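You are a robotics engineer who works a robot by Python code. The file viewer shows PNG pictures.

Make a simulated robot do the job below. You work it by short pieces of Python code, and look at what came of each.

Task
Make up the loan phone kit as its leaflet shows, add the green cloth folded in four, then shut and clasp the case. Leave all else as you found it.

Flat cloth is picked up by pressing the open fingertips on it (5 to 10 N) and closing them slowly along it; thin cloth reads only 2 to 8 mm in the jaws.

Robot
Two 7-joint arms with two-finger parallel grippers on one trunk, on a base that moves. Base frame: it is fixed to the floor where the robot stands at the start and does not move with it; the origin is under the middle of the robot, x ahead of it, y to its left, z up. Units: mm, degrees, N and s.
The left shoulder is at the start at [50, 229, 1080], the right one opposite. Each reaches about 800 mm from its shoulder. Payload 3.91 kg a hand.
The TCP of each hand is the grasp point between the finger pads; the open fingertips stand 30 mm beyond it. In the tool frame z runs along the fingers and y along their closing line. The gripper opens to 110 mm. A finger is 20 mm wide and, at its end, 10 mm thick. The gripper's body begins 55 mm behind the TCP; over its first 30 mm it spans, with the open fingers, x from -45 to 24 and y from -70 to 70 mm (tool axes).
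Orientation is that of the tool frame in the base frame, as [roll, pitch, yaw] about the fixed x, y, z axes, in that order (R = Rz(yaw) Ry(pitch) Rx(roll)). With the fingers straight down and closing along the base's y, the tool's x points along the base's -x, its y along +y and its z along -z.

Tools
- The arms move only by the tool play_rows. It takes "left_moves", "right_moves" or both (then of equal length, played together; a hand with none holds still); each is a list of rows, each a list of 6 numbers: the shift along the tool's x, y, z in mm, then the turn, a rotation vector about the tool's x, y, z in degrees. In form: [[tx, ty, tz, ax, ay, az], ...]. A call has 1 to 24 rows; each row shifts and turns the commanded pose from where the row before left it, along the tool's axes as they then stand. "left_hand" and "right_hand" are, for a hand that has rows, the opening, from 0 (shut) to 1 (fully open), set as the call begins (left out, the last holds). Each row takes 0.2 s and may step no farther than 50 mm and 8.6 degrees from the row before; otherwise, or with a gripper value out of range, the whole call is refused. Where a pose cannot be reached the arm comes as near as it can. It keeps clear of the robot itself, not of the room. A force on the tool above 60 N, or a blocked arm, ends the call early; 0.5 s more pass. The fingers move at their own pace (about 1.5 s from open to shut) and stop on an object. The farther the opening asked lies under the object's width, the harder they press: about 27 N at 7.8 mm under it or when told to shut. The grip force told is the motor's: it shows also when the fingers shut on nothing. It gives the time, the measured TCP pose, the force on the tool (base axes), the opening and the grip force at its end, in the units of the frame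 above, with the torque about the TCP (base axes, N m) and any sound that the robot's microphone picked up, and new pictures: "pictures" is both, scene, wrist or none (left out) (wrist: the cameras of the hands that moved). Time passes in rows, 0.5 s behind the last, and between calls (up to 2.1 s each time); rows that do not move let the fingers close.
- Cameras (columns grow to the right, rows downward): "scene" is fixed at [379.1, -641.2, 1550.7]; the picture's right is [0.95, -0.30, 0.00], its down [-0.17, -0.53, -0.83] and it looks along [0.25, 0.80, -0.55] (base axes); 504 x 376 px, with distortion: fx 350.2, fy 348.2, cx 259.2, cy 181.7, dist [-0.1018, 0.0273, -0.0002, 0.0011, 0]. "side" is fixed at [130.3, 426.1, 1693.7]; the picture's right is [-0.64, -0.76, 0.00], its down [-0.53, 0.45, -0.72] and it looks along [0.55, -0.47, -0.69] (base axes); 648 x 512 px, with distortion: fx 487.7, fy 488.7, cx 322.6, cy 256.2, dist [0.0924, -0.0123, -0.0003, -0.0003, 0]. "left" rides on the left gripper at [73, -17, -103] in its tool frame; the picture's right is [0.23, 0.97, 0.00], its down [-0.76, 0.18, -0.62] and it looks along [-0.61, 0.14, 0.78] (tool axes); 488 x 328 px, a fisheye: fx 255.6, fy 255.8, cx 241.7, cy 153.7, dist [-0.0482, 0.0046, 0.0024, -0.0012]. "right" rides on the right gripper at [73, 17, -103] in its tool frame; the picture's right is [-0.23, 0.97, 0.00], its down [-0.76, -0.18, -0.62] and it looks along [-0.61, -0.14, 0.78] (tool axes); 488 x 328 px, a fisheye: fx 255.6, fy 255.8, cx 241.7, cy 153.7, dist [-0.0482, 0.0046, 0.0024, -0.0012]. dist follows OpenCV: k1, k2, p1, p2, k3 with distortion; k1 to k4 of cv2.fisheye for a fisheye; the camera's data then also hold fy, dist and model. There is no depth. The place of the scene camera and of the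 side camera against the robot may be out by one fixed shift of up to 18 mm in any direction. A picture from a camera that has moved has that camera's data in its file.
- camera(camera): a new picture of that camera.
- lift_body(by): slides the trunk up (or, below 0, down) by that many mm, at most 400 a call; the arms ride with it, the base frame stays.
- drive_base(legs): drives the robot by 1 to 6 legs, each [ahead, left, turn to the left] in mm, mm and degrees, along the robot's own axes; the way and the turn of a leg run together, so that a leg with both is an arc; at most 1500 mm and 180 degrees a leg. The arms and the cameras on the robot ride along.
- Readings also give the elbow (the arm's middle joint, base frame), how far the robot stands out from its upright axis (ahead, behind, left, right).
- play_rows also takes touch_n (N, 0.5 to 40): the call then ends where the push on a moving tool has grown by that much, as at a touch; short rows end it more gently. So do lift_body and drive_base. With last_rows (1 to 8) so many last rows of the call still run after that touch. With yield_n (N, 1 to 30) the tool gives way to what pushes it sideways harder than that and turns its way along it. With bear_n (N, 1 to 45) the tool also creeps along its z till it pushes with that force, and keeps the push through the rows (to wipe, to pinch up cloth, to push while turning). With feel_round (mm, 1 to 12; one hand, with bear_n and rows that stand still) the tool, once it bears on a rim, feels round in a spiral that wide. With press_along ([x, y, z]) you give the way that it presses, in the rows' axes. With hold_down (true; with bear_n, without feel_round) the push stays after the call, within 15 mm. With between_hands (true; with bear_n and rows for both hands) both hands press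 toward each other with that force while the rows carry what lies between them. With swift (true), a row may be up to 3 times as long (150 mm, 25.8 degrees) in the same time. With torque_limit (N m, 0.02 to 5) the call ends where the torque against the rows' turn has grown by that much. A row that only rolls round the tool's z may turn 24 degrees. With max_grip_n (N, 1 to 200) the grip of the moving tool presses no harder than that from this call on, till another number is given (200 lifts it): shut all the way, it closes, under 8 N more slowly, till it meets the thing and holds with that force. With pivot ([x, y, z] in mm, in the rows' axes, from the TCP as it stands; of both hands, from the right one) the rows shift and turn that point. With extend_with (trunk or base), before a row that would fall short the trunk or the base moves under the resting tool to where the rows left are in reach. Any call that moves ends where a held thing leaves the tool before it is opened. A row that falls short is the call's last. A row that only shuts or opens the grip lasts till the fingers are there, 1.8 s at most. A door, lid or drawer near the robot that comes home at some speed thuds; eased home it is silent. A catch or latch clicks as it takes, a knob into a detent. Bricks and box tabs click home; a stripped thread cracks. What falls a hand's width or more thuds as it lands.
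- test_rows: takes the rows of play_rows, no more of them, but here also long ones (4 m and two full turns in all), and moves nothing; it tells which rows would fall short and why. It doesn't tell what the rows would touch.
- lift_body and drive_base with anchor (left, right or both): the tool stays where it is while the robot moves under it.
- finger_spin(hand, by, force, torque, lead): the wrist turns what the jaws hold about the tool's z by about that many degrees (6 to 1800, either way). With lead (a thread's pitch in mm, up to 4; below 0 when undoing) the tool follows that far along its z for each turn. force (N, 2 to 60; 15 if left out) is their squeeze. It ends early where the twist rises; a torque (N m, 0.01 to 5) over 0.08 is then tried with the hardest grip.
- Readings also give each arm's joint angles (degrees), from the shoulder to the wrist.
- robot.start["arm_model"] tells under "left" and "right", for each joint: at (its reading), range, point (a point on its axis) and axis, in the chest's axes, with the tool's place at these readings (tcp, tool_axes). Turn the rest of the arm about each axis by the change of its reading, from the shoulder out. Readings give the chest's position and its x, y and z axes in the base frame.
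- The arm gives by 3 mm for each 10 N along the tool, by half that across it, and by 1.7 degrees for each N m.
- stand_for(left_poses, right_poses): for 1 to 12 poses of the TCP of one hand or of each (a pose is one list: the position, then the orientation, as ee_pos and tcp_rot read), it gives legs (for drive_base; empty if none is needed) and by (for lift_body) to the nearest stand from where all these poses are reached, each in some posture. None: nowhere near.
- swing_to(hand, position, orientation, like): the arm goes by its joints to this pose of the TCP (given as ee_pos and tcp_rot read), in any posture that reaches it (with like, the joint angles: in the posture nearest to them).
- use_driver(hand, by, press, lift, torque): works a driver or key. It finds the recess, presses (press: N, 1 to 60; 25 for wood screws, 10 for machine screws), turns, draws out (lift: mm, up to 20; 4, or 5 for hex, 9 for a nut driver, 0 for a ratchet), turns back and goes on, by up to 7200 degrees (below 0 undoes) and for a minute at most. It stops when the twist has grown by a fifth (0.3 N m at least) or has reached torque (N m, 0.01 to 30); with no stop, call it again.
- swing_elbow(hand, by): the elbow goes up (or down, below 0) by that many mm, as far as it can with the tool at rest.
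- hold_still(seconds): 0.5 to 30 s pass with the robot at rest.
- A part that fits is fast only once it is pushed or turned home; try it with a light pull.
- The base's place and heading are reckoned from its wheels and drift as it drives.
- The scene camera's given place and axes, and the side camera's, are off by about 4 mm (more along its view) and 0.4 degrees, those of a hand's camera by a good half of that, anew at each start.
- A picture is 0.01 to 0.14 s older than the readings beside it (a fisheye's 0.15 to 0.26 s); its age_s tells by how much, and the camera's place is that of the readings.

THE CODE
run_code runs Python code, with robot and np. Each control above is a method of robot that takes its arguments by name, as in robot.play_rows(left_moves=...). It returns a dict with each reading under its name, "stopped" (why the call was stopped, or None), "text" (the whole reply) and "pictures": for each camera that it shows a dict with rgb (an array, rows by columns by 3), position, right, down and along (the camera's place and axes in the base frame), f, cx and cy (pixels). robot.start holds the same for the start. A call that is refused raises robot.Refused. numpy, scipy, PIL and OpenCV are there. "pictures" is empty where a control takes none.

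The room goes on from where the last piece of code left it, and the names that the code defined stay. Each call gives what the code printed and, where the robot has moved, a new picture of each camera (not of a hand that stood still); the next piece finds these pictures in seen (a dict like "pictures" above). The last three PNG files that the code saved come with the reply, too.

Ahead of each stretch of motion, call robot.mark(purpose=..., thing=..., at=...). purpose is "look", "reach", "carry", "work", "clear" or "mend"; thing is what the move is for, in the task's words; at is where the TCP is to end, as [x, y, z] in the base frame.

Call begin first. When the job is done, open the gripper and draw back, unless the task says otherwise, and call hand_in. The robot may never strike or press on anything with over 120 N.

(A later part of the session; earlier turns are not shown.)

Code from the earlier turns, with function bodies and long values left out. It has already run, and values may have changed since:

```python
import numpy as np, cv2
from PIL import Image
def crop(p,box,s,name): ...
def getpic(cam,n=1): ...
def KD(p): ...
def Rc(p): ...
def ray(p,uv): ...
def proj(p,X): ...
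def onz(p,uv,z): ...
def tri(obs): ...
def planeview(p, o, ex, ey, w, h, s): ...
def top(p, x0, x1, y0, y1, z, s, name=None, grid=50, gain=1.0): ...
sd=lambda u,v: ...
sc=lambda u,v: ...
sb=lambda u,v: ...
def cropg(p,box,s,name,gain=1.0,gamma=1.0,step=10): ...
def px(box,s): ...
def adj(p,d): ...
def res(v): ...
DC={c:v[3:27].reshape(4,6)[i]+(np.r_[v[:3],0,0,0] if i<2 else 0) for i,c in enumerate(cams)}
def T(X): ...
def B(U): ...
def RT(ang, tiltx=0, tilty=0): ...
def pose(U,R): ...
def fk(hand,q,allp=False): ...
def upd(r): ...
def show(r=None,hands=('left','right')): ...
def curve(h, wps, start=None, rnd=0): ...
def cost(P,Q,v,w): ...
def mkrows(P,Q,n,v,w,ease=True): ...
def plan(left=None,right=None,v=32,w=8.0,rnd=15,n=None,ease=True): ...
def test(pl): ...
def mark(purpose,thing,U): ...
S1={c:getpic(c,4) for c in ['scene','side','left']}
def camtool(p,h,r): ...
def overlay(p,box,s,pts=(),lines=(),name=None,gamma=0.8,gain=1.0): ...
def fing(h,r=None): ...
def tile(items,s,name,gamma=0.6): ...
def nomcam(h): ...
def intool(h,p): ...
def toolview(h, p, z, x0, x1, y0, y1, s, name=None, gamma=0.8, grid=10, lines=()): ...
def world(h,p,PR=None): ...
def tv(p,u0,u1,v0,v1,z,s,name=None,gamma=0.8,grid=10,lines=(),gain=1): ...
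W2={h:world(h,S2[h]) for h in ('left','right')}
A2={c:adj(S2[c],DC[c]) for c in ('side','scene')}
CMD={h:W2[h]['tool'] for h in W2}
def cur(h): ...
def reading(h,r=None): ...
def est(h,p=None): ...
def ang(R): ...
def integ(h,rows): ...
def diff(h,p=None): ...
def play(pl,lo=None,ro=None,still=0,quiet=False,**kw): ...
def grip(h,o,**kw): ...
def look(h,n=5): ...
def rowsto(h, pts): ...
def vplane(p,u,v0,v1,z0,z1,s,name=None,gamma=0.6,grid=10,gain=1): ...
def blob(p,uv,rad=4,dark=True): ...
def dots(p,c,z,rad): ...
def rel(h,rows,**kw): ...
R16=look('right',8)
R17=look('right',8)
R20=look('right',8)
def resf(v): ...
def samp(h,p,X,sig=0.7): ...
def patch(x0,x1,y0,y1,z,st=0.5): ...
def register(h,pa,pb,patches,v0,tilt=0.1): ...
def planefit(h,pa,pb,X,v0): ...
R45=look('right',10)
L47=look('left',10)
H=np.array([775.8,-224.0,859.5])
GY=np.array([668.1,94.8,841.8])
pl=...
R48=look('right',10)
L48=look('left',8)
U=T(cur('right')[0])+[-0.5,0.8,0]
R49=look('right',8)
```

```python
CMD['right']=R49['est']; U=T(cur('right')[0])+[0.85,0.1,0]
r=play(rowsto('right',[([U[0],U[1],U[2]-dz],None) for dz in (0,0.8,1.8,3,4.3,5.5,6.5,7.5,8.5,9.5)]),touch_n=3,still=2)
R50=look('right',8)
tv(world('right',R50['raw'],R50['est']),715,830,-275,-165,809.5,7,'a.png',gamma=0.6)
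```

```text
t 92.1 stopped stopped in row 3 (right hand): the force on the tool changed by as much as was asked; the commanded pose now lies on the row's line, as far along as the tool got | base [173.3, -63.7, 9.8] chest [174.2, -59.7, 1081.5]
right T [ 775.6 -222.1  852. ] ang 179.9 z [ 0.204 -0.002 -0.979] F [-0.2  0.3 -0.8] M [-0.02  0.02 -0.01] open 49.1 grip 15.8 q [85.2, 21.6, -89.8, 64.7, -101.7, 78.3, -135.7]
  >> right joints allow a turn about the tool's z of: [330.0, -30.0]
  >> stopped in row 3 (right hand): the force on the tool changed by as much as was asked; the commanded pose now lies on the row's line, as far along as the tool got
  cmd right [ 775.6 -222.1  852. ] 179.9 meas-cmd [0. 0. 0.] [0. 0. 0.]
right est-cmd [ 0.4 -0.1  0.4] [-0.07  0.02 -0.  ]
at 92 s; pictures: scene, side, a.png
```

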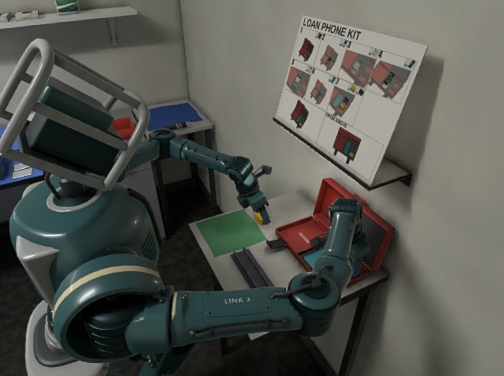

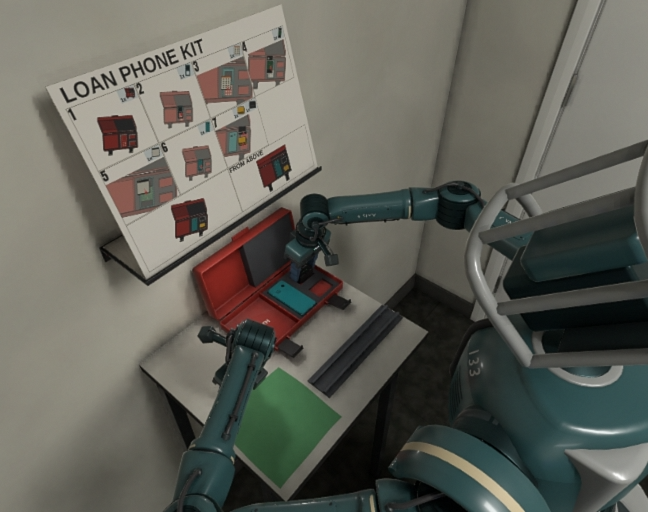

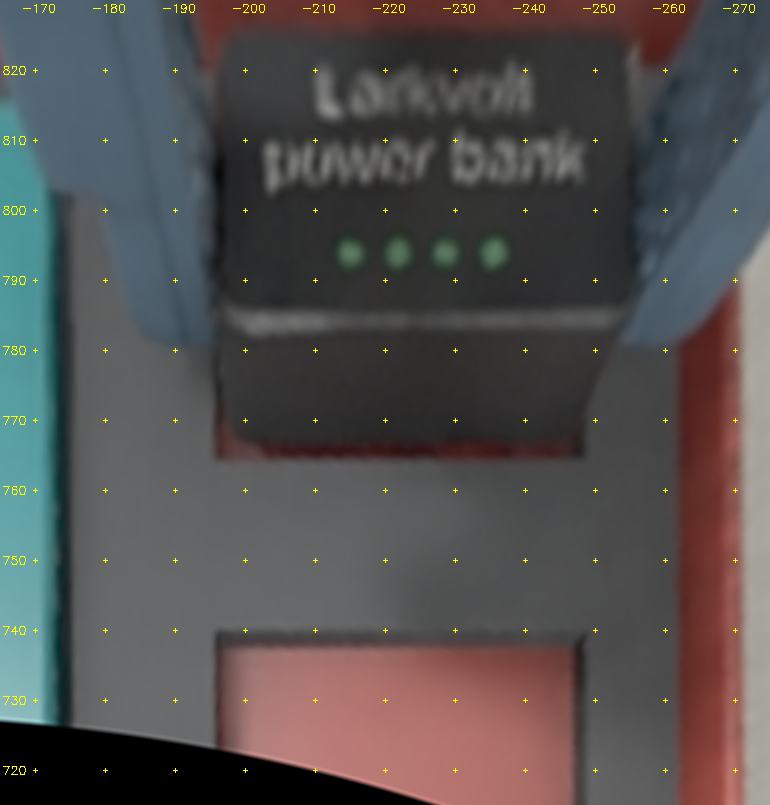

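```python
def ft(h,n=3):
    F=[];M=[]
    for i in range(n):
        r=upd(robot.hold_still(seconds=0.5)); F.append(T(r[h+'_ft_force'])); M.append(T(r[h+'_torque']))
    return np.mean(F,0),np.mean(M,0)
F0,M0=ft('right',1); print(F0.round(2),M0.round(3))
U=T(cur('right')[0])
r=play(rowsto('right',[(U+[0,0,-dz],None) for dz in (1.5,3,4.3)]),still=4)
R51=look('right',8)
tv(world('right',R51['raw'],R51['est']),715,830,-275,-165,809.5,7,'a.png',gamma=0.6)
```

```text
[-1.88 -0.89 -0.2 ] [0.038 0.105 0.   ]
t 94.1 stopped None | base [173.3, -63.7, 9.8] chest [174.2, -59.7, 1081.5]
right T [ 776.6 -222.4  847.6] ang -180.0 z [ 0.204 -0.003 -0.979] F [ 0.2 -0.8 -0.5] M [0.04 0.01 0.01] open 49.1 grip 16.2 q [84.8, 21.5, -90.0, 64.4, -101.9, 77.8, -135.7]
  >> right joints allow a turn about the tool's z of: [330.0, -30.0]
  cmd right [ 775.6 -222.1  847.7] 179.9 meas-cmd [ 1.  -0.4 -0.1] [-0.1   0.    0.08]
right est-cmd [ 0.9 -0.4  0. ] [-0.08  0.05  0.12]
at 94 s; pictures: scene, right, side, a.png
```

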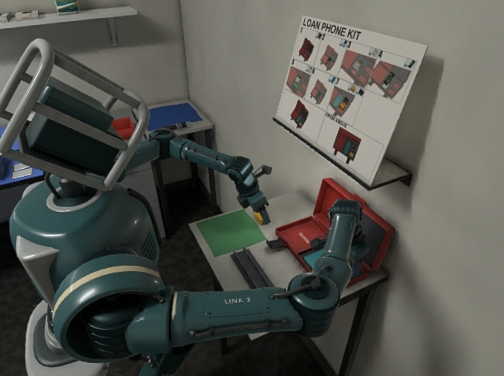

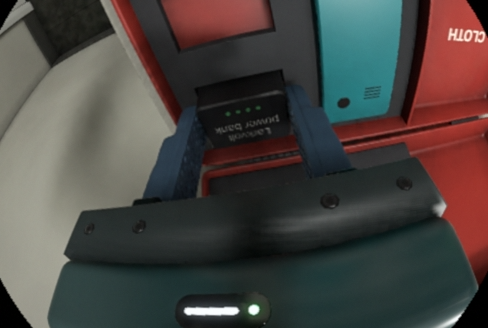

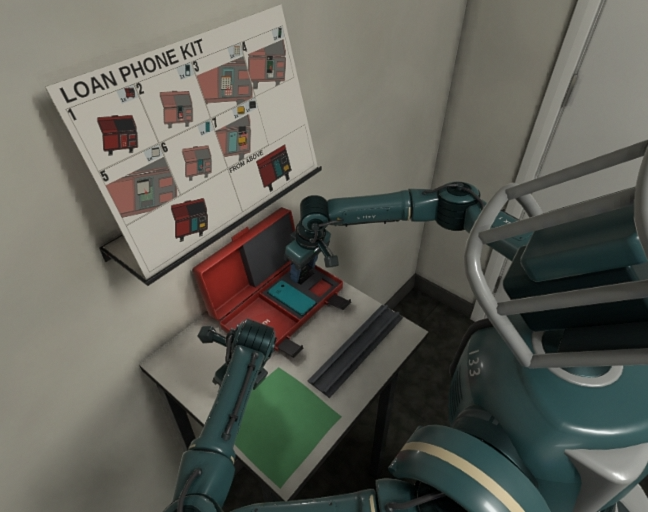

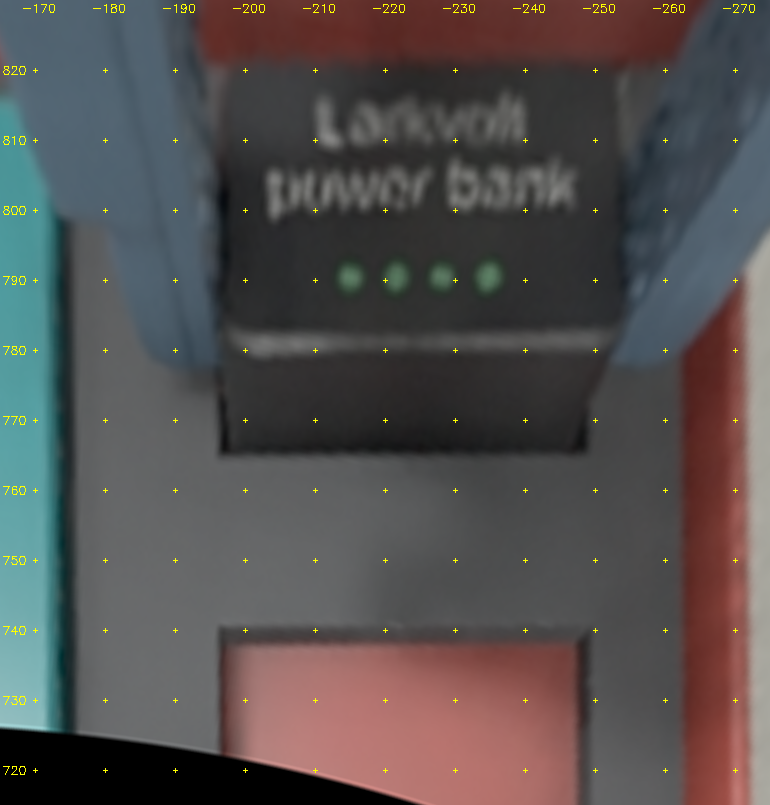

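```python
U=T(cur('right')[0])
r=play(rowsto('right',[(U+[0,0,-dz],None) for dz in (1,2,3,3.8)]),touch_n=3,still=1)
mark('clear','power bank',T(cur('right')[0]))
r=play({'left_moves':[[0]*6],'right_moves':[[0]*6]},lo=0,ro=54,still=1,max_grip_n=18)
R52=look('right',8); L52=look('left',8)
tv(world('right',R52['raw'],R52['est']),715,830,-275,-165,809.5,7,'a.png',gamma=0.6)
tv(L52,640,720,50,140,822.5,8,'b.png',gamma=0.9)
```

```text
t 95.4 stopped stopped in row 4 (right hand): the force on the tool changed by as much as was asked; the commanded pose now lies on the row's line, as far along as the tool got | base [173.3, -63.7, 9.8] chest [174.1, -59.7, 1081.5]
right T [ 776.6 -222.3  847.2] ang -180.0 z [ 0.204 -0.003 -0.979] F [ 0.5 -1.  -0.4] M [0. 0. 0.] open 49.1 grip 16.0 q [84.7, 21.5, -90.0, 64.4, -102.0, 77.7, -135.7]
  >> right joints allow a turn about the tool's z of: [330.0, -30.0]
  >> stopped in row 4 (right hand): the force on the tool changed by as much as was asked; the commanded pose now lies on the row's line, as far along as the tool got
  cmd right [ 776.6 -222.3  847.2] -180.0 meas-cmd [0. 0. 0.] [0. 0. 0.]
t 96.7 stopped None | base [173.3, -63.7, 9.8] chest [174.2, -59.7, 1081.5]
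left T [668.6  94.5 842.8] ang 2.9 z [ 0.343  0.021 -0.939] F [-0.  -0.2 -0.5] M [-0.02 -0.03  0.01] open 48.9 grip 15.2 q [76.0, 44.2, -83.4, 105.6, 61.3, -81.1, -114.6]
right T [ 776.6 -222.4  847.2] ang -180.0 z [ 0.204 -0.003 -0.979] F [ 0.6 -0.5 -0.5] M [-0.05 -0.    0.  ] open 54.1 grip 0.1 q [84.7, 21.5, -90.0, 64.5, -102.0, 77.7, -135.7]
  >> left joints allow a turn about the tool's z of: [60.0, -360.0]
  >> right joints allow a turn about the tool's z of: [330.0, -30.0]
  cmd left [668.1  94.8 841.8] 3.0 meas-cmd [ 0.5 -0.3  1. ] [ 0.19 -0.09 -0.03]
  cmd right [ 776.6 -222.3  847.2] -180.0 meas-cmd [-0.  -0.1  0. ] [0. 0. 0.]
right est-cmd [-0.1 -0.1  0.1] [0.03 0.03 0.03]
left est-cmd [ 0.7 -0.   1.2] [ 0.24 -0.05 -0.  ]
at 97 s; pictures: scene, right, left, side, a.png, b.png
```

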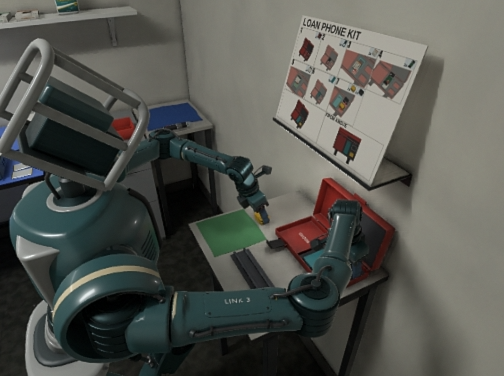

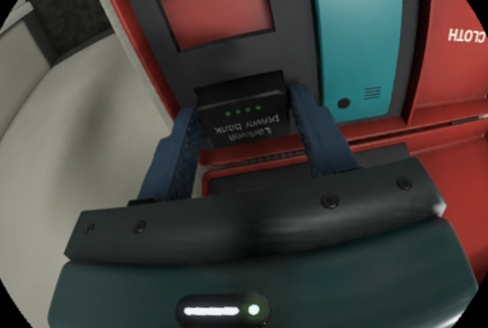

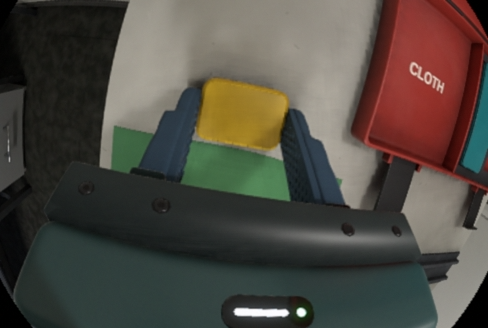

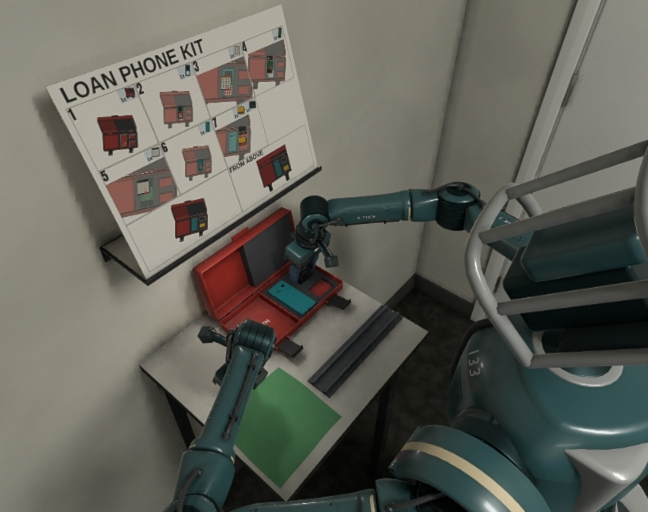

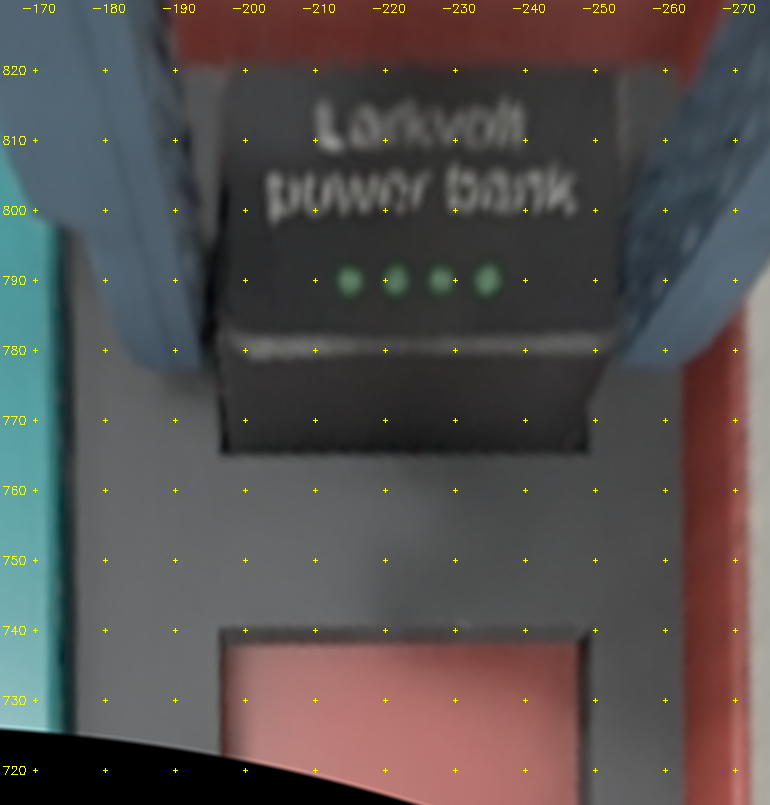

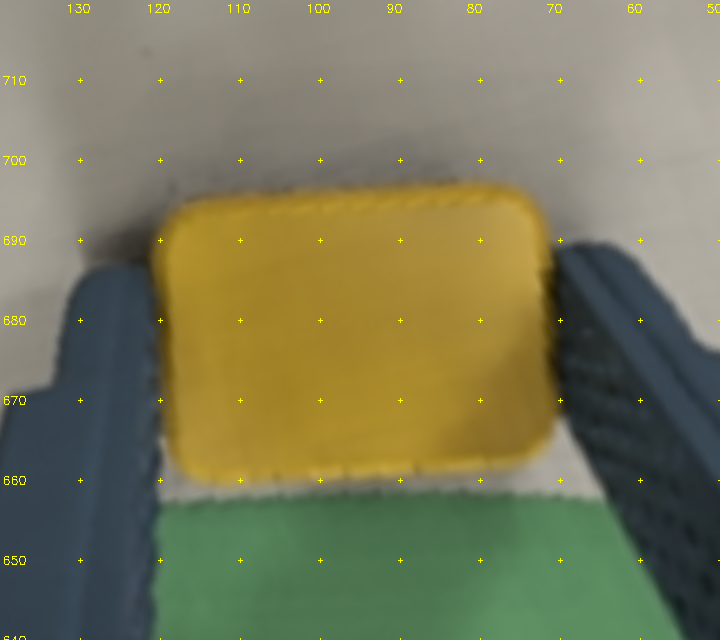

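```python
def longrows(h,pts): return rowsto(h,pts)[h+'_moves']
def test2(lp,rp):
    print(robot.test_rows(left_moves=longrows('left',lp),right_moves=longrows('right',rp))['text']); print('--')
# A: fold line along u, closing along v
test2([([668,95,900],RT(0)),([617,91,900],RT(0)),([617,91,832],RT(0)),([617,91,920],RT(0)),([617,60,835],RT(0,-35))],
      [([700,-222,900],RT(180)),([499,-60,900],RT(180)),([499,91,832],RT(180)),([499,91,920],RT(180)),([499,60,835],RT(180,35))])
test2([([668,95,900],RT(0)),([617,91,900],RT(0)),([617,91,832],RT(0)),([617,91,920],RT(0)),([617,130,835],RT(0,35))],
      [([700,-222,900],RT(180)),([499,-60,900],RT(180)),([499,91,832],RT(180)),([499,91,920],RT(180)),([499,130,835],RT(180,-35))])
# B: fold line along v, closing along u
test2([([668,95,900],RT(0)),([558,150,900],RT(90)),([558,150,832],RT(90)),([558,150,920],RT(90)),([500,150,835],RT(90,-35))],
      [([700,-222,900],RT(180)),([558,-20,900],RT(235)),([558,32,832],RT(265)),([558,32,920],RT(265)),([500,32,835],RT(265,35))])
print(T(RT(0,-35)[:,2]),T(RT(180,35)[:,2]),T(RT(90,-35)[:,2]),T(RT(265,35)[:,2]))
```

```text
right hand would fall short: row 5 (row 5: joint 2 at its end (1 is at the shoulder); short by 53.0 mm and 21.0 degrees; no clear posture reaches the last pose from here; it does with the base 71.0 mm ahead and 71.0 to the left; it does with the tool turned by [15.0, 3.0, 0.0] degrees about the base axes; with extend_with the robot looks for a place from which the rows are in reach)
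--
every row is in reach
--
left hand would fall short: row 5 (row 5: joint 4 at its end (1 is at the shoulder); short by 26.0 mm and 9.0 degrees; the last pose is in reach with the trunk moved by 50.0 mm; with extend_with the robot looks for a place from which the rows are in reach)
right hand would fall short: row 3, 4 (row 3: joint 7 at its end (1 is at the shoulder); short by 19.0 mm and 7.0 degrees; another posture of the arm reaches the last pose; with extend_with the robot looks for a place from which the rows are in reach)
--
[ 6.66661203e-18 -5.73576436e-01 -8.19152044e-01] [ 2.00955641e-16 -5.73576436e-01 -8.19152044e-01] [ 5.73576436e-01 -3.08784635e-17 -8.19152044e-01] [ 0.5713938  -0.04999048 -0.81915204]
at 97 s; pictures: scene, side
```

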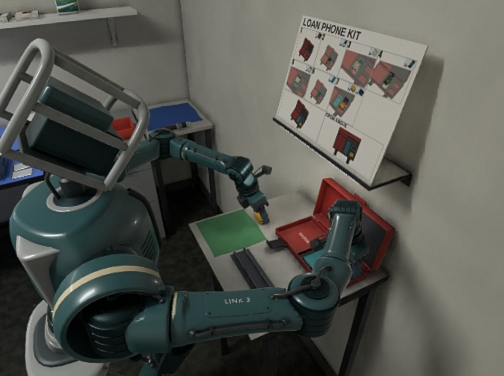

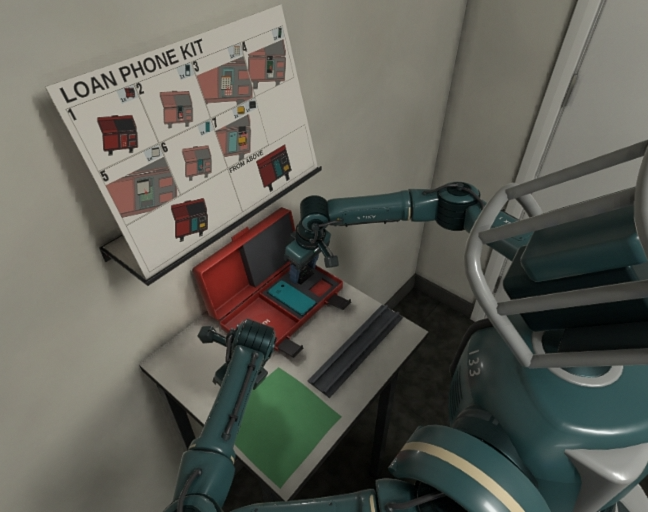

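```python
CMD['right']=R52['est']; CMD['left']=L52['est']
UR=T(cur('right')[0]); UL=T(cur('left')[0]); H=np.array([710.4,-222.5,858.5])
pr=plan(right=[([UR[0]-3,UR[1],880],None),([700,-250,890],RT(180,0,-8)),([497,-275,890],RT(180))],v=40,rnd=11)['right_moves']
pll=plan(left=[([UL[0],UL[1],880],None),([706,-215,876],RT(0,0,20)),(H,None)],v=34,rnd=11)['left_moves']
n=len(pll)+1
pl={'left_moves':[[0]*6]+pll,'right_moves':pr+[[0]*6]*(n-len(pr))}; test(pl)
mark('carry','yellow box',H)
r=play(pl,ro=None,still=3)
L53=look('left',10)
Image.fromarray(np.hstack([tv(L53,685,790,-275,-165,809.5,7,gamma=0.6),tv(L53,685,790,-275,-165,838.5,7,gamma=0.6)])).save('a.png')
print(T(L53['position']))
```

```text
left_moves 13
right_moves 13
every row is in reach
t 100.0 stopped None | base [173.3, -63.7, 9.8] chest [174.2, -59.7, 1081.6]
left T [ 709.9 -222.6  857.3] ang -0.2 z [ 0.34  -0.001 -0.94 ] F [-0.3  0.9 -0.5] M [ 0.05 -0.04  0.  ] open 48.9 grip 15.1 q [81.4, -15.1, -84.8, 50.6, 60.6, -82.3, -113.6]
right T [ 498.2 -275.3  887. ] ang 179.9 z [ 0.007  0.002 -1.   ] F [-0.6  0.2 -1.2] M [ 0.02  0.01 -0.02] open 54.1 grip 0.0 q [87.3, 55.7, -87.9, 131.2, -91.6, 90.7, -104.6]
  >> left joints allow a turn about the tool's z of: [60.0, -270.0]
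  >> right joints allow a turn about the tool's z of: [270.0, -60.0]
  cmd left [ 710.4 -222.5  858.5] -0.0 meas-cmd [-0.5 -0.1 -1.2] [ 0.   0.1 -0.2]
  cmd right [ 497. -275.  890.] 180.0 meas-cmd [ 1.2 -0.3 -3. ] [ 0.1 -0.4 -0.1]
left est-cmd [-1.1  0.1 -0.7] [ 0.07  0.12 -0.1 ]
[ 743.42421985 -205.76743175  980.60367533]
at 100 s; pictures: scene, right, left, side, a.png
```

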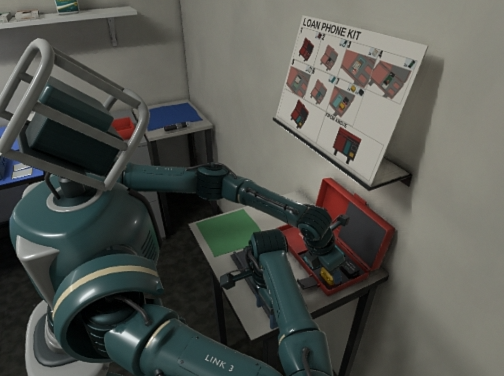

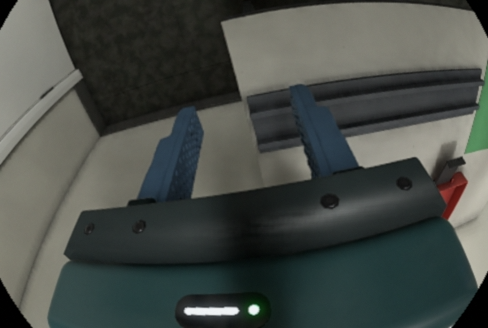

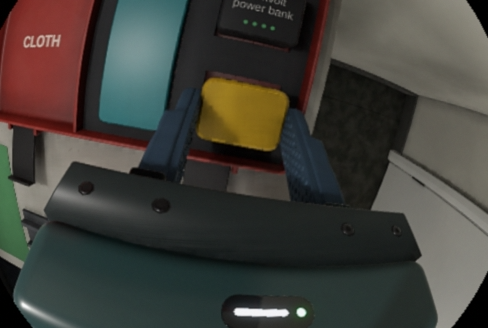

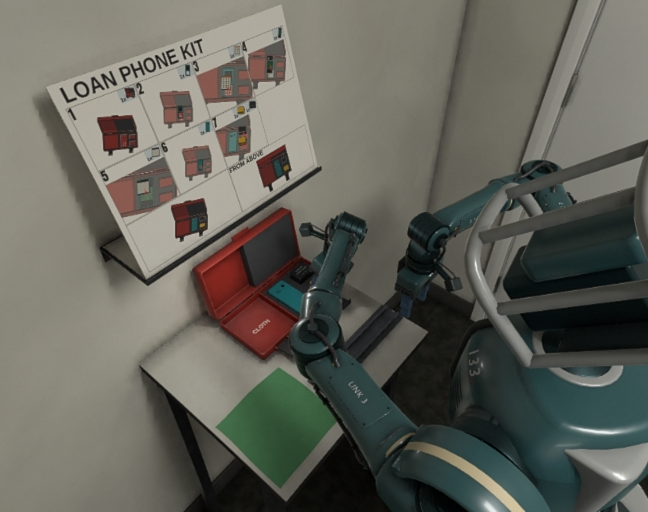

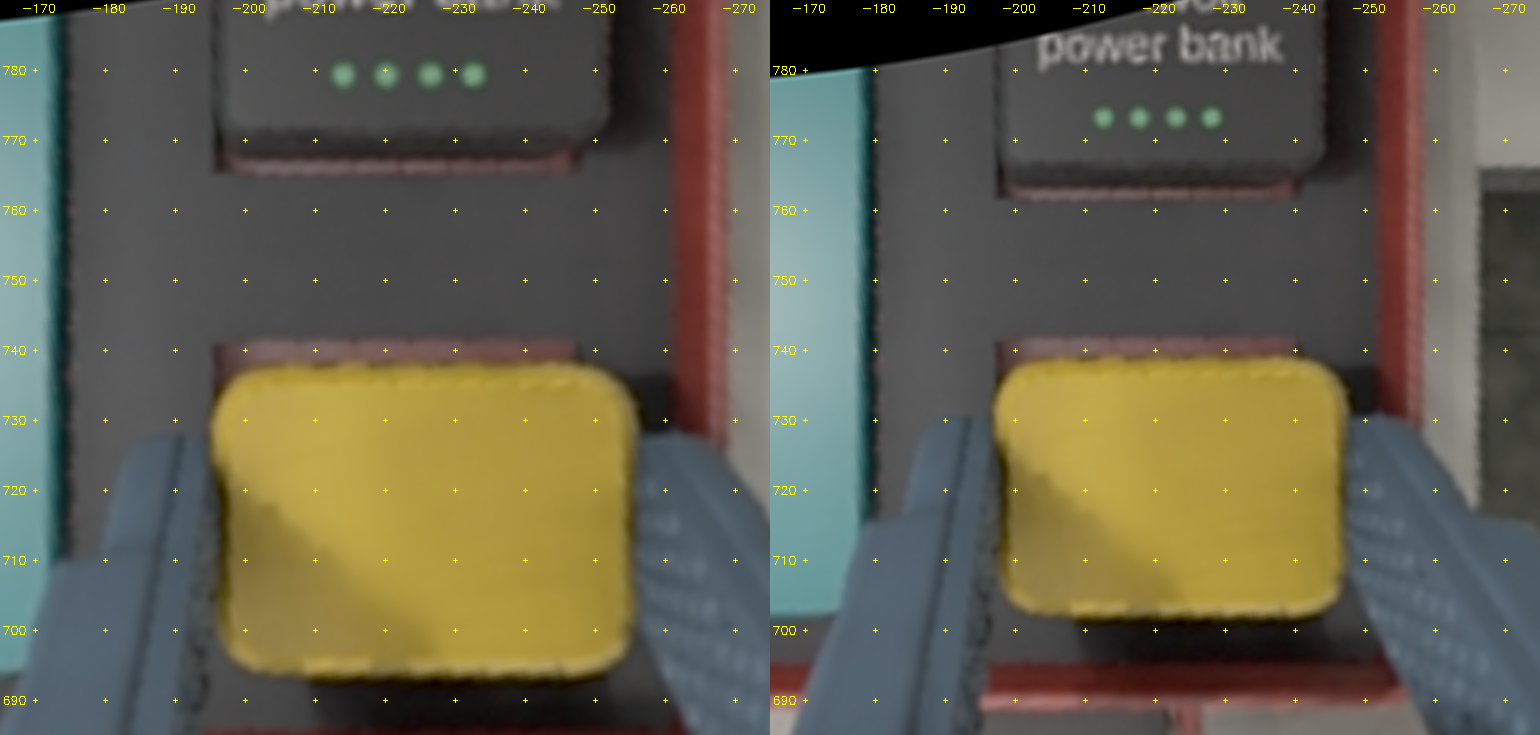

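```python
U=T(cur('left')[0])+[1.2,0,0]
mark('carry','yellow box',[U[0],U[1],846])
r=play(rowsto('left',[([U[0],U[1],z],None) for z in (856,854.3)]),still=2)
L54=look('left',8)
Image.fromarray(np.hstack([tv(L54,685,790,-275,-165,809.5,7,gamma=0.6),tv(L54,685,790,-275,-165,834.3,7,gamma=0.6)])).save('a.png')
```

```text
t 100.9 stopped None | base [173.3, -63.7, 9.8] chest [174.2, -59.7, 1081.6]
left T [ 712.2 -221.3  852.9] ang -0.1 z [ 0.339  0.003 -0.941] F [-0.6  0.   0.7] M [0.01 0.01 0.02] open 48.9 grip 15.5 q [80.9, -15.2, -85.0, 50.0, 60.3, -81.7, -113.9]
  >> left joints allow a turn about the tool's z of: [60.0, -270.0]
  cmd left [ 711.6 -222.5  854.3] -0.0 meas-cmd [ 0.6  1.2 -1.4] [ 0.19  0.2  -0.03]
left est-cmd [ 0.1  1.3 -1.6] [ 0.14  0.16 -0.02]
at 101 s; pictures: scene, left, side, a.png
```

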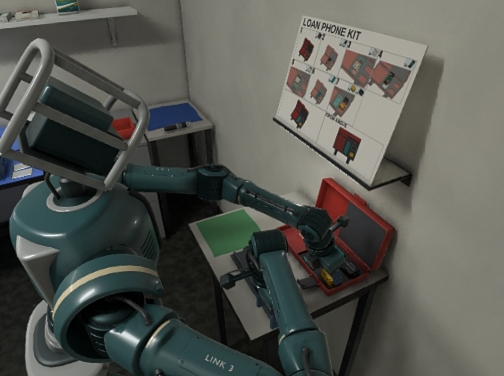

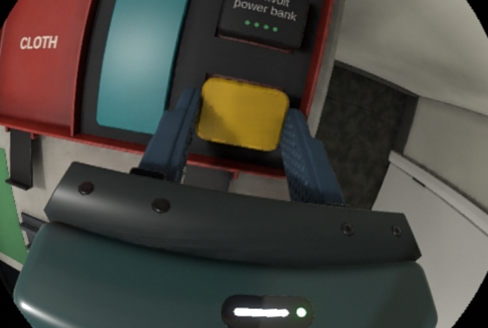

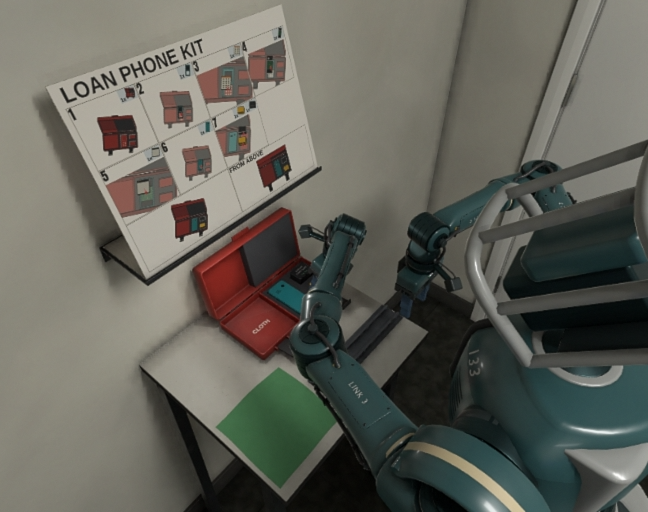

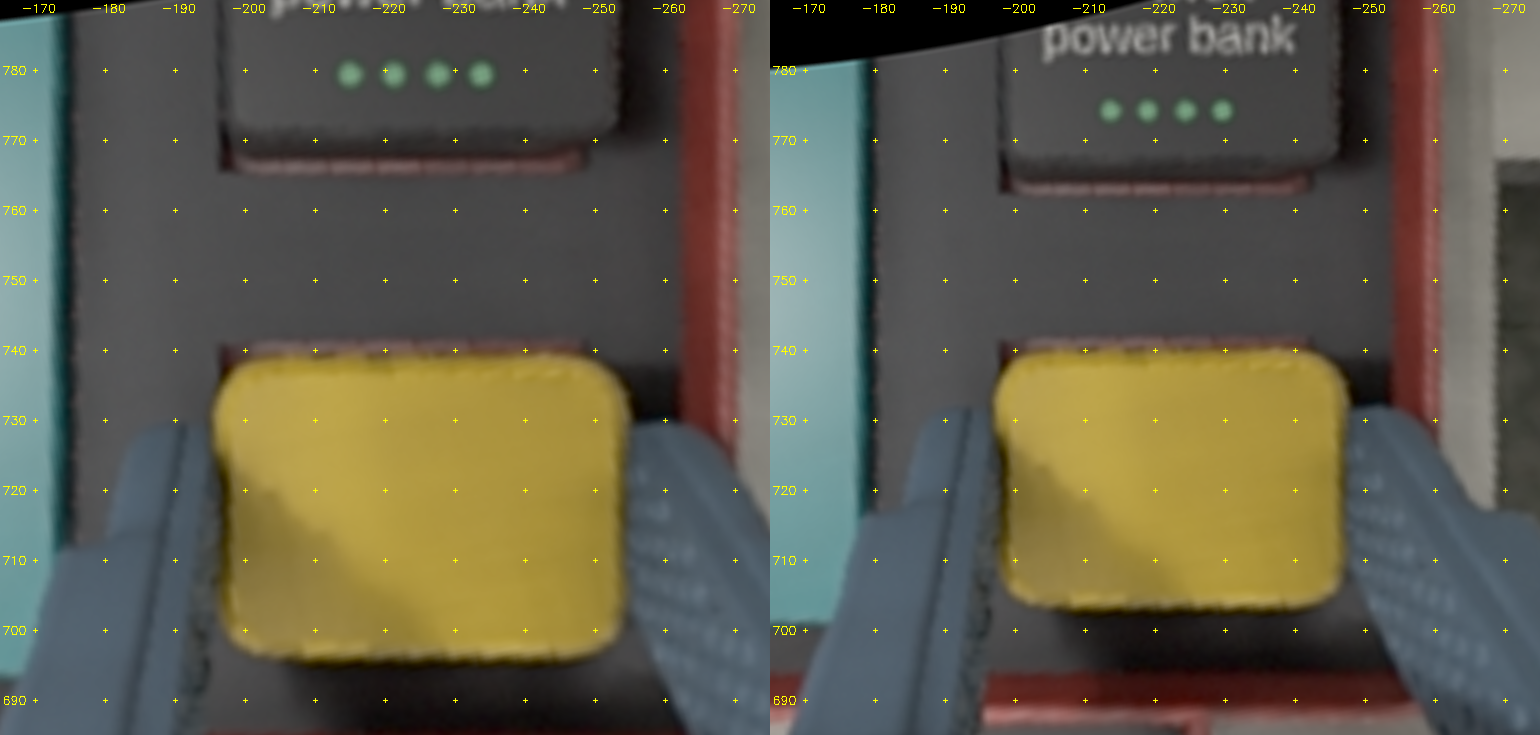

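```python
U=T(cur('left')[0])+[0,-0.5,0]
r=play(rowsto('left',[(U+[0,0,-dz],None) for dz in (1.2,2.5,3.8,5,6.2,7.2,8.2,9.2,10.2)]),touch_n=4,still=2)
L55=look('left',8)
tv(world('left',L55['raw'],L55['est']),685,790,-275,-165,826,7,'a.png',gamma=0.6)
```

```text
t 103.5 stopped stopped in row 10 (left hand): the force on the tool changed by as much as was asked; the commanded pose now lies on the row's line, as far along as the tool got | base [173.3, -63.7, 9.8] chest [174.1, -59.7, 1081.6]
left T [ 711.3 -222.7  847.2] ang 0.0 z [ 0.345  0.007 -0.938] F [ 1.  -0.3  0.4] M [-0.01  0.   -0.03] open 48.9 grip 15.7 q [80.1, -15.6, -85.4, 49.3, 59.7, -81.0, -113.9]
  >> left joints allow a turn about the tool's z of: [60.0, -260.0]
  >> stopped in row 10 (left hand): the force on the tool changed by as much as was asked; the commanded pose now lies on the row's line, as far along as the tool got
  cmd left [ 711.3 -222.7  847.2] 0.0 meas-cmd [0. 0. 0.] [0. 0. 0.]
left est-cmd [ 0.2  0.3 -0.6] [-0.08  0.04 -0.01]
at 103 s; pictures: scene, left, side, a.png
```

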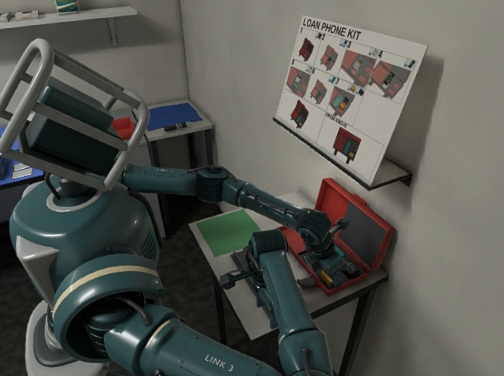

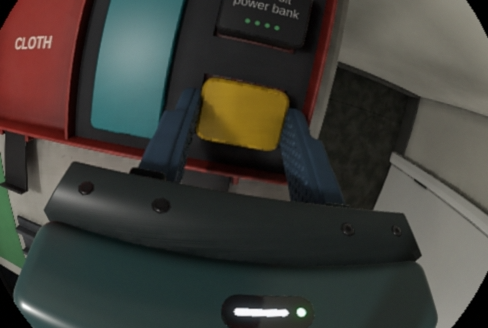

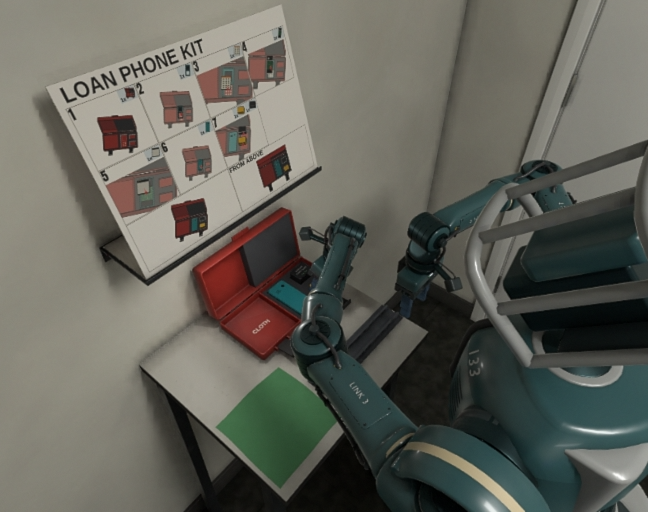

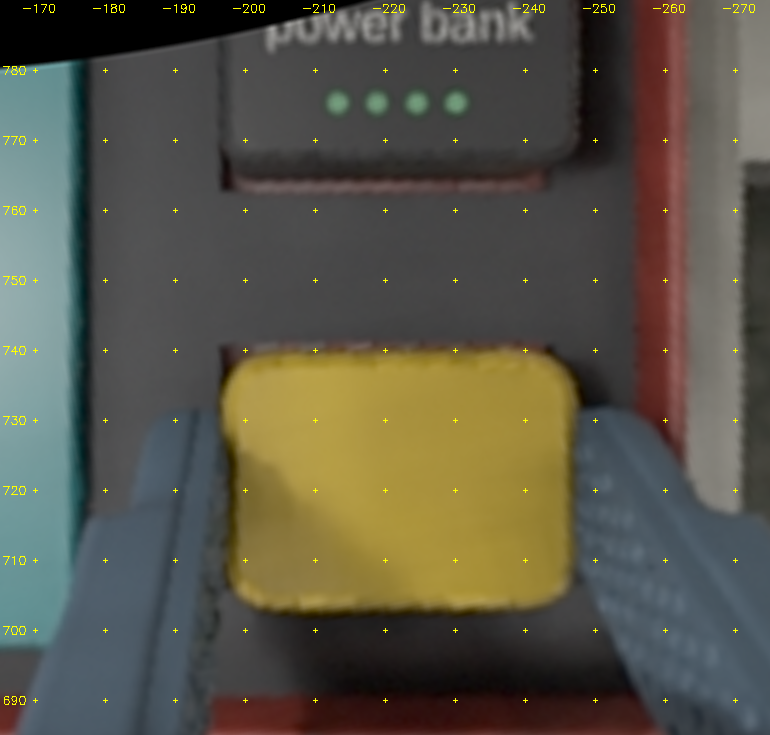

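```python
A55={c:adj(getpic(c,6),DC[c]) for c in ('side','scene')}
Image.fromarray(np.hstack([tv(A2['side'],440,670,-20,200,802,3.5,gamma=0.8,grid=20),tv(R17,440,670,-20,200,802,3.5,gamma=0.8,grid=20)])).save('a.png')
Image.fromarray(np.hstack([tv(A55['scene'],440,670,-20,200,802,3.5,gamma=0.8,grid=20),tv(R16,440,670,-20,200,802,3.5,gamma=0.8,grid=20)])).save('b.png')
cropg(S1['left'],(40,0,360,190),4,'c.png',gamma=1.0,gain=1.3)
```

```text
at 103 s; pictures: a.png, b.png, c.png
```

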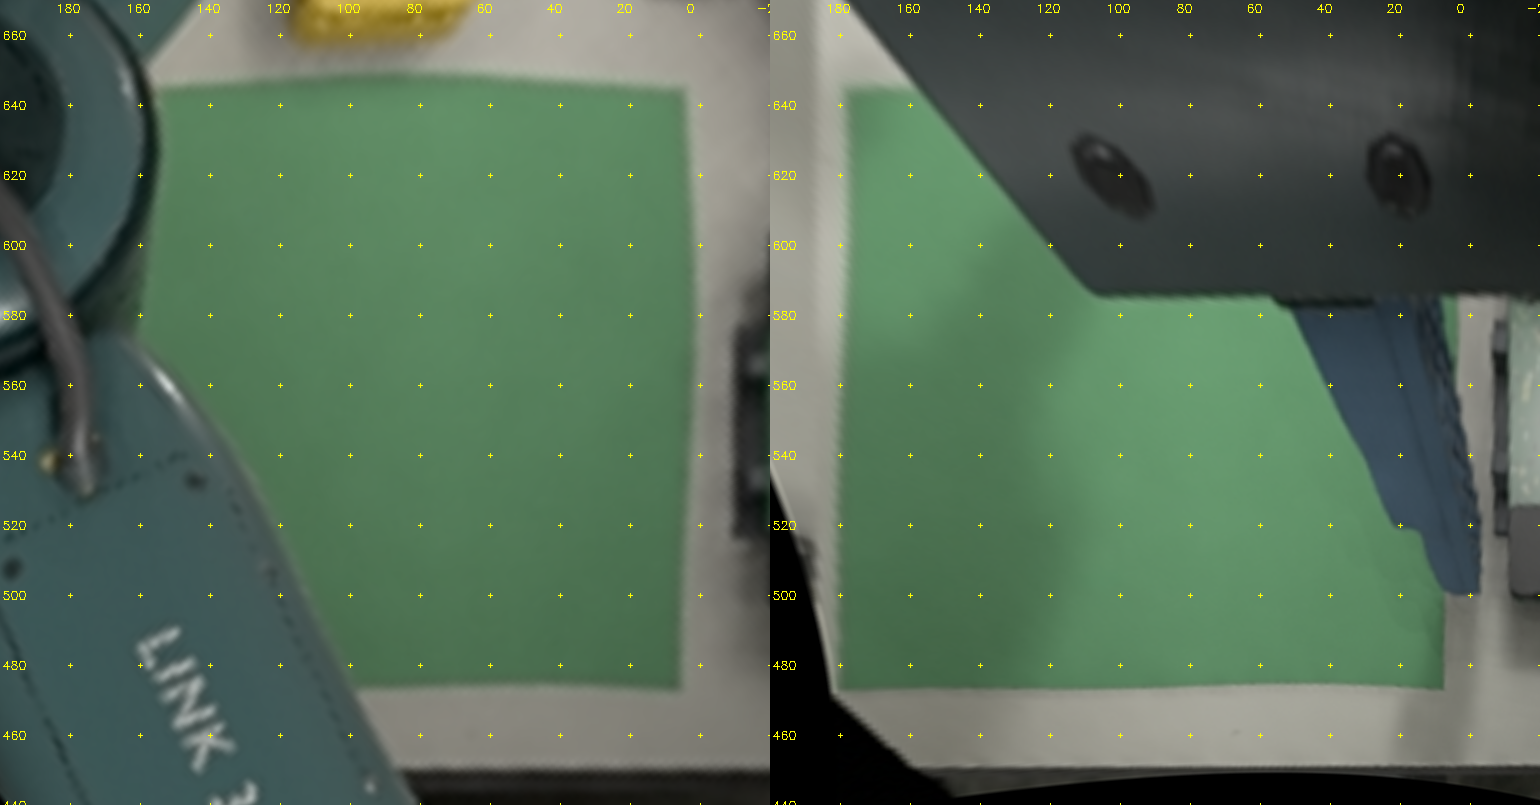

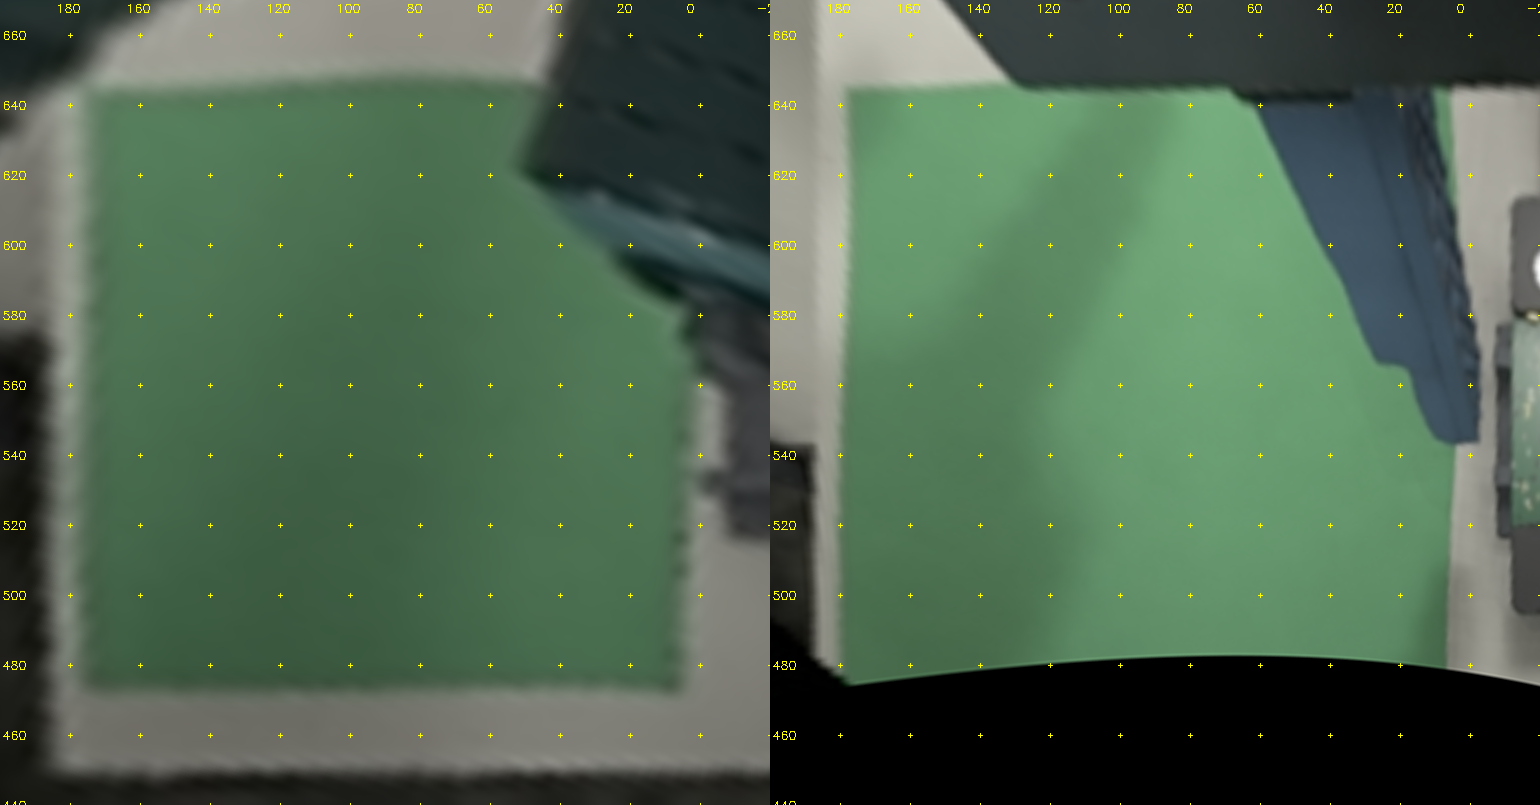

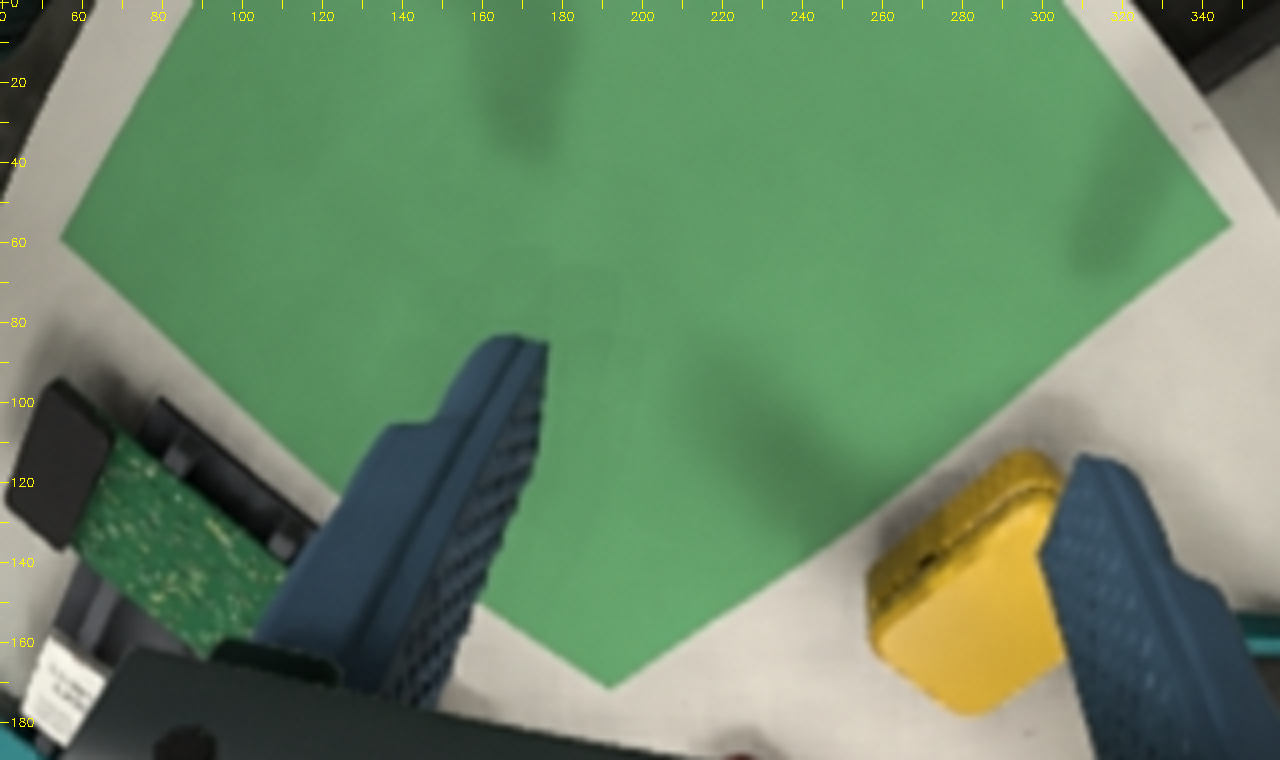

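```python
CMD['left']=L55['est']; R55=look('right',2); CMD['right']=R55['est']
UL=T(cur('left')[0]); UR=T(cur('right')[0])
mark('clear','yellow box',UL+[0,0,30])
r=grip('left',54,quiet=True)
HL=np.array([620,90,846]); HR=np.array([500,92,846])
pll=plan(left=[([UL[0]-5,UL[1],880],None),([630,70,876],RT(-0.5)),(HL,None)],v=36,rnd=12)['left_moves']
n=len(pll)
pr=plan(right=[([499,70,872],RT(179.5)),(HR,None)],v=36,rnd=12,n=n-1)['right_moves']
pl={'left_moves':pll+[[0]*6],'right_moves':[[0]*6]*2+pr}; test(pl)
```

```text
right est-cmd [ 1.4 -1.1 -2.5] [ 0.07 -0.46 -0.06]
left_moves 13
right_moves 13
every row is in reach
at 104 s; pictures: scene, left, side
```

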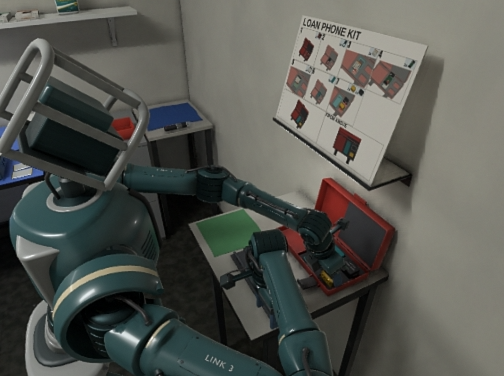

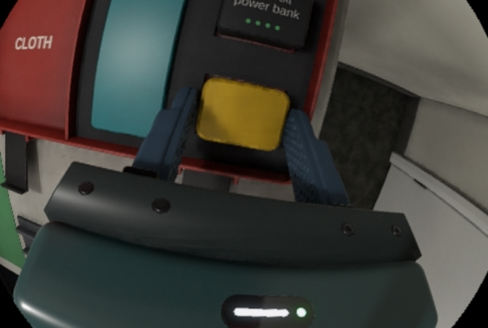

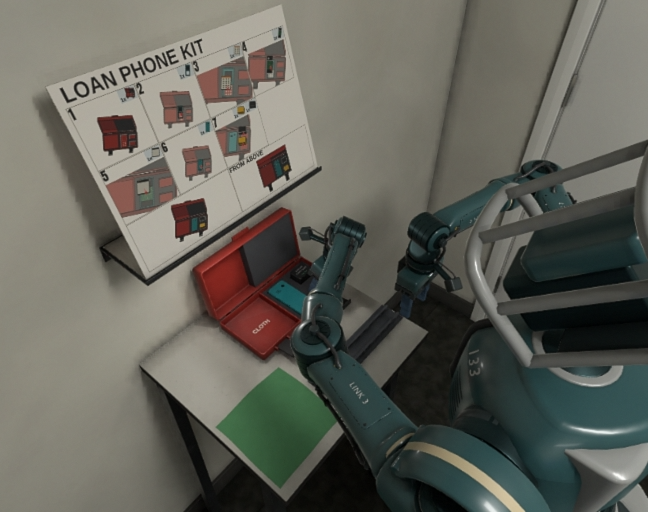

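```python
mark('reach','green cloth',HL)
r=play(pl,ro=42,still=2)
L56=look('left',5); R56=look('right',5)
Image.fromarray(np.hstack([tv(L56,440,720,-20,200,802,3,gamma=0.8,grid=20),tv(R56,440,720,-20,200,802,3,gamma=0.8,grid=20)])).save('a.png')
```

```text
t 107.3 stopped None | base [173.3, -63.7, 9.8] chest [174.2, -59.7, 1081.2]
left T [619.4  89.3 845.1] ang -0.6 z [-0. -0. -1.] F [0.6 0.8 0.2] M [-0.02  0.   -0.02] open 54.4 grip 0.1 q [72.5, 41.9, -75.8, 102.1, 77.8, -94.8, -122.6]
right T [500.3  92.6 846.4] ang 179.4 z [-0.002  0.    -1.   ] F [ 0.6  0.5 -0.3] M [0.   0.   0.01] open 42.3 grip 0.0 q [84.0, -16.9, -92.6, 76.7, -95.3, 87.8, -85.6]
  >> left joints allow a turn about the tool's z of: [50.0, -300.0]
  >> right joints allow a turn about the tool's z of: [260.0, -80.0]
  cmd left [620.  90. 846.] -0.5 meas-cmd [-0.6 -0.7 -0.9] [ 0.   0.  -0.1]
  cmd right [500.  92. 846.] 179.5 meas-cmd [0.3 0.6 0.4] [-0.   0.1 -0.1]
left est-cmd [-0.4  0.6 -1.8] [-0.07 -0.04 -0.1 ]
right est-cmd [0.3 0.4 0.9] [ 0.02  0.11 -0.08]
at 107 s; pictures: scene, right, left, side, a.png
```

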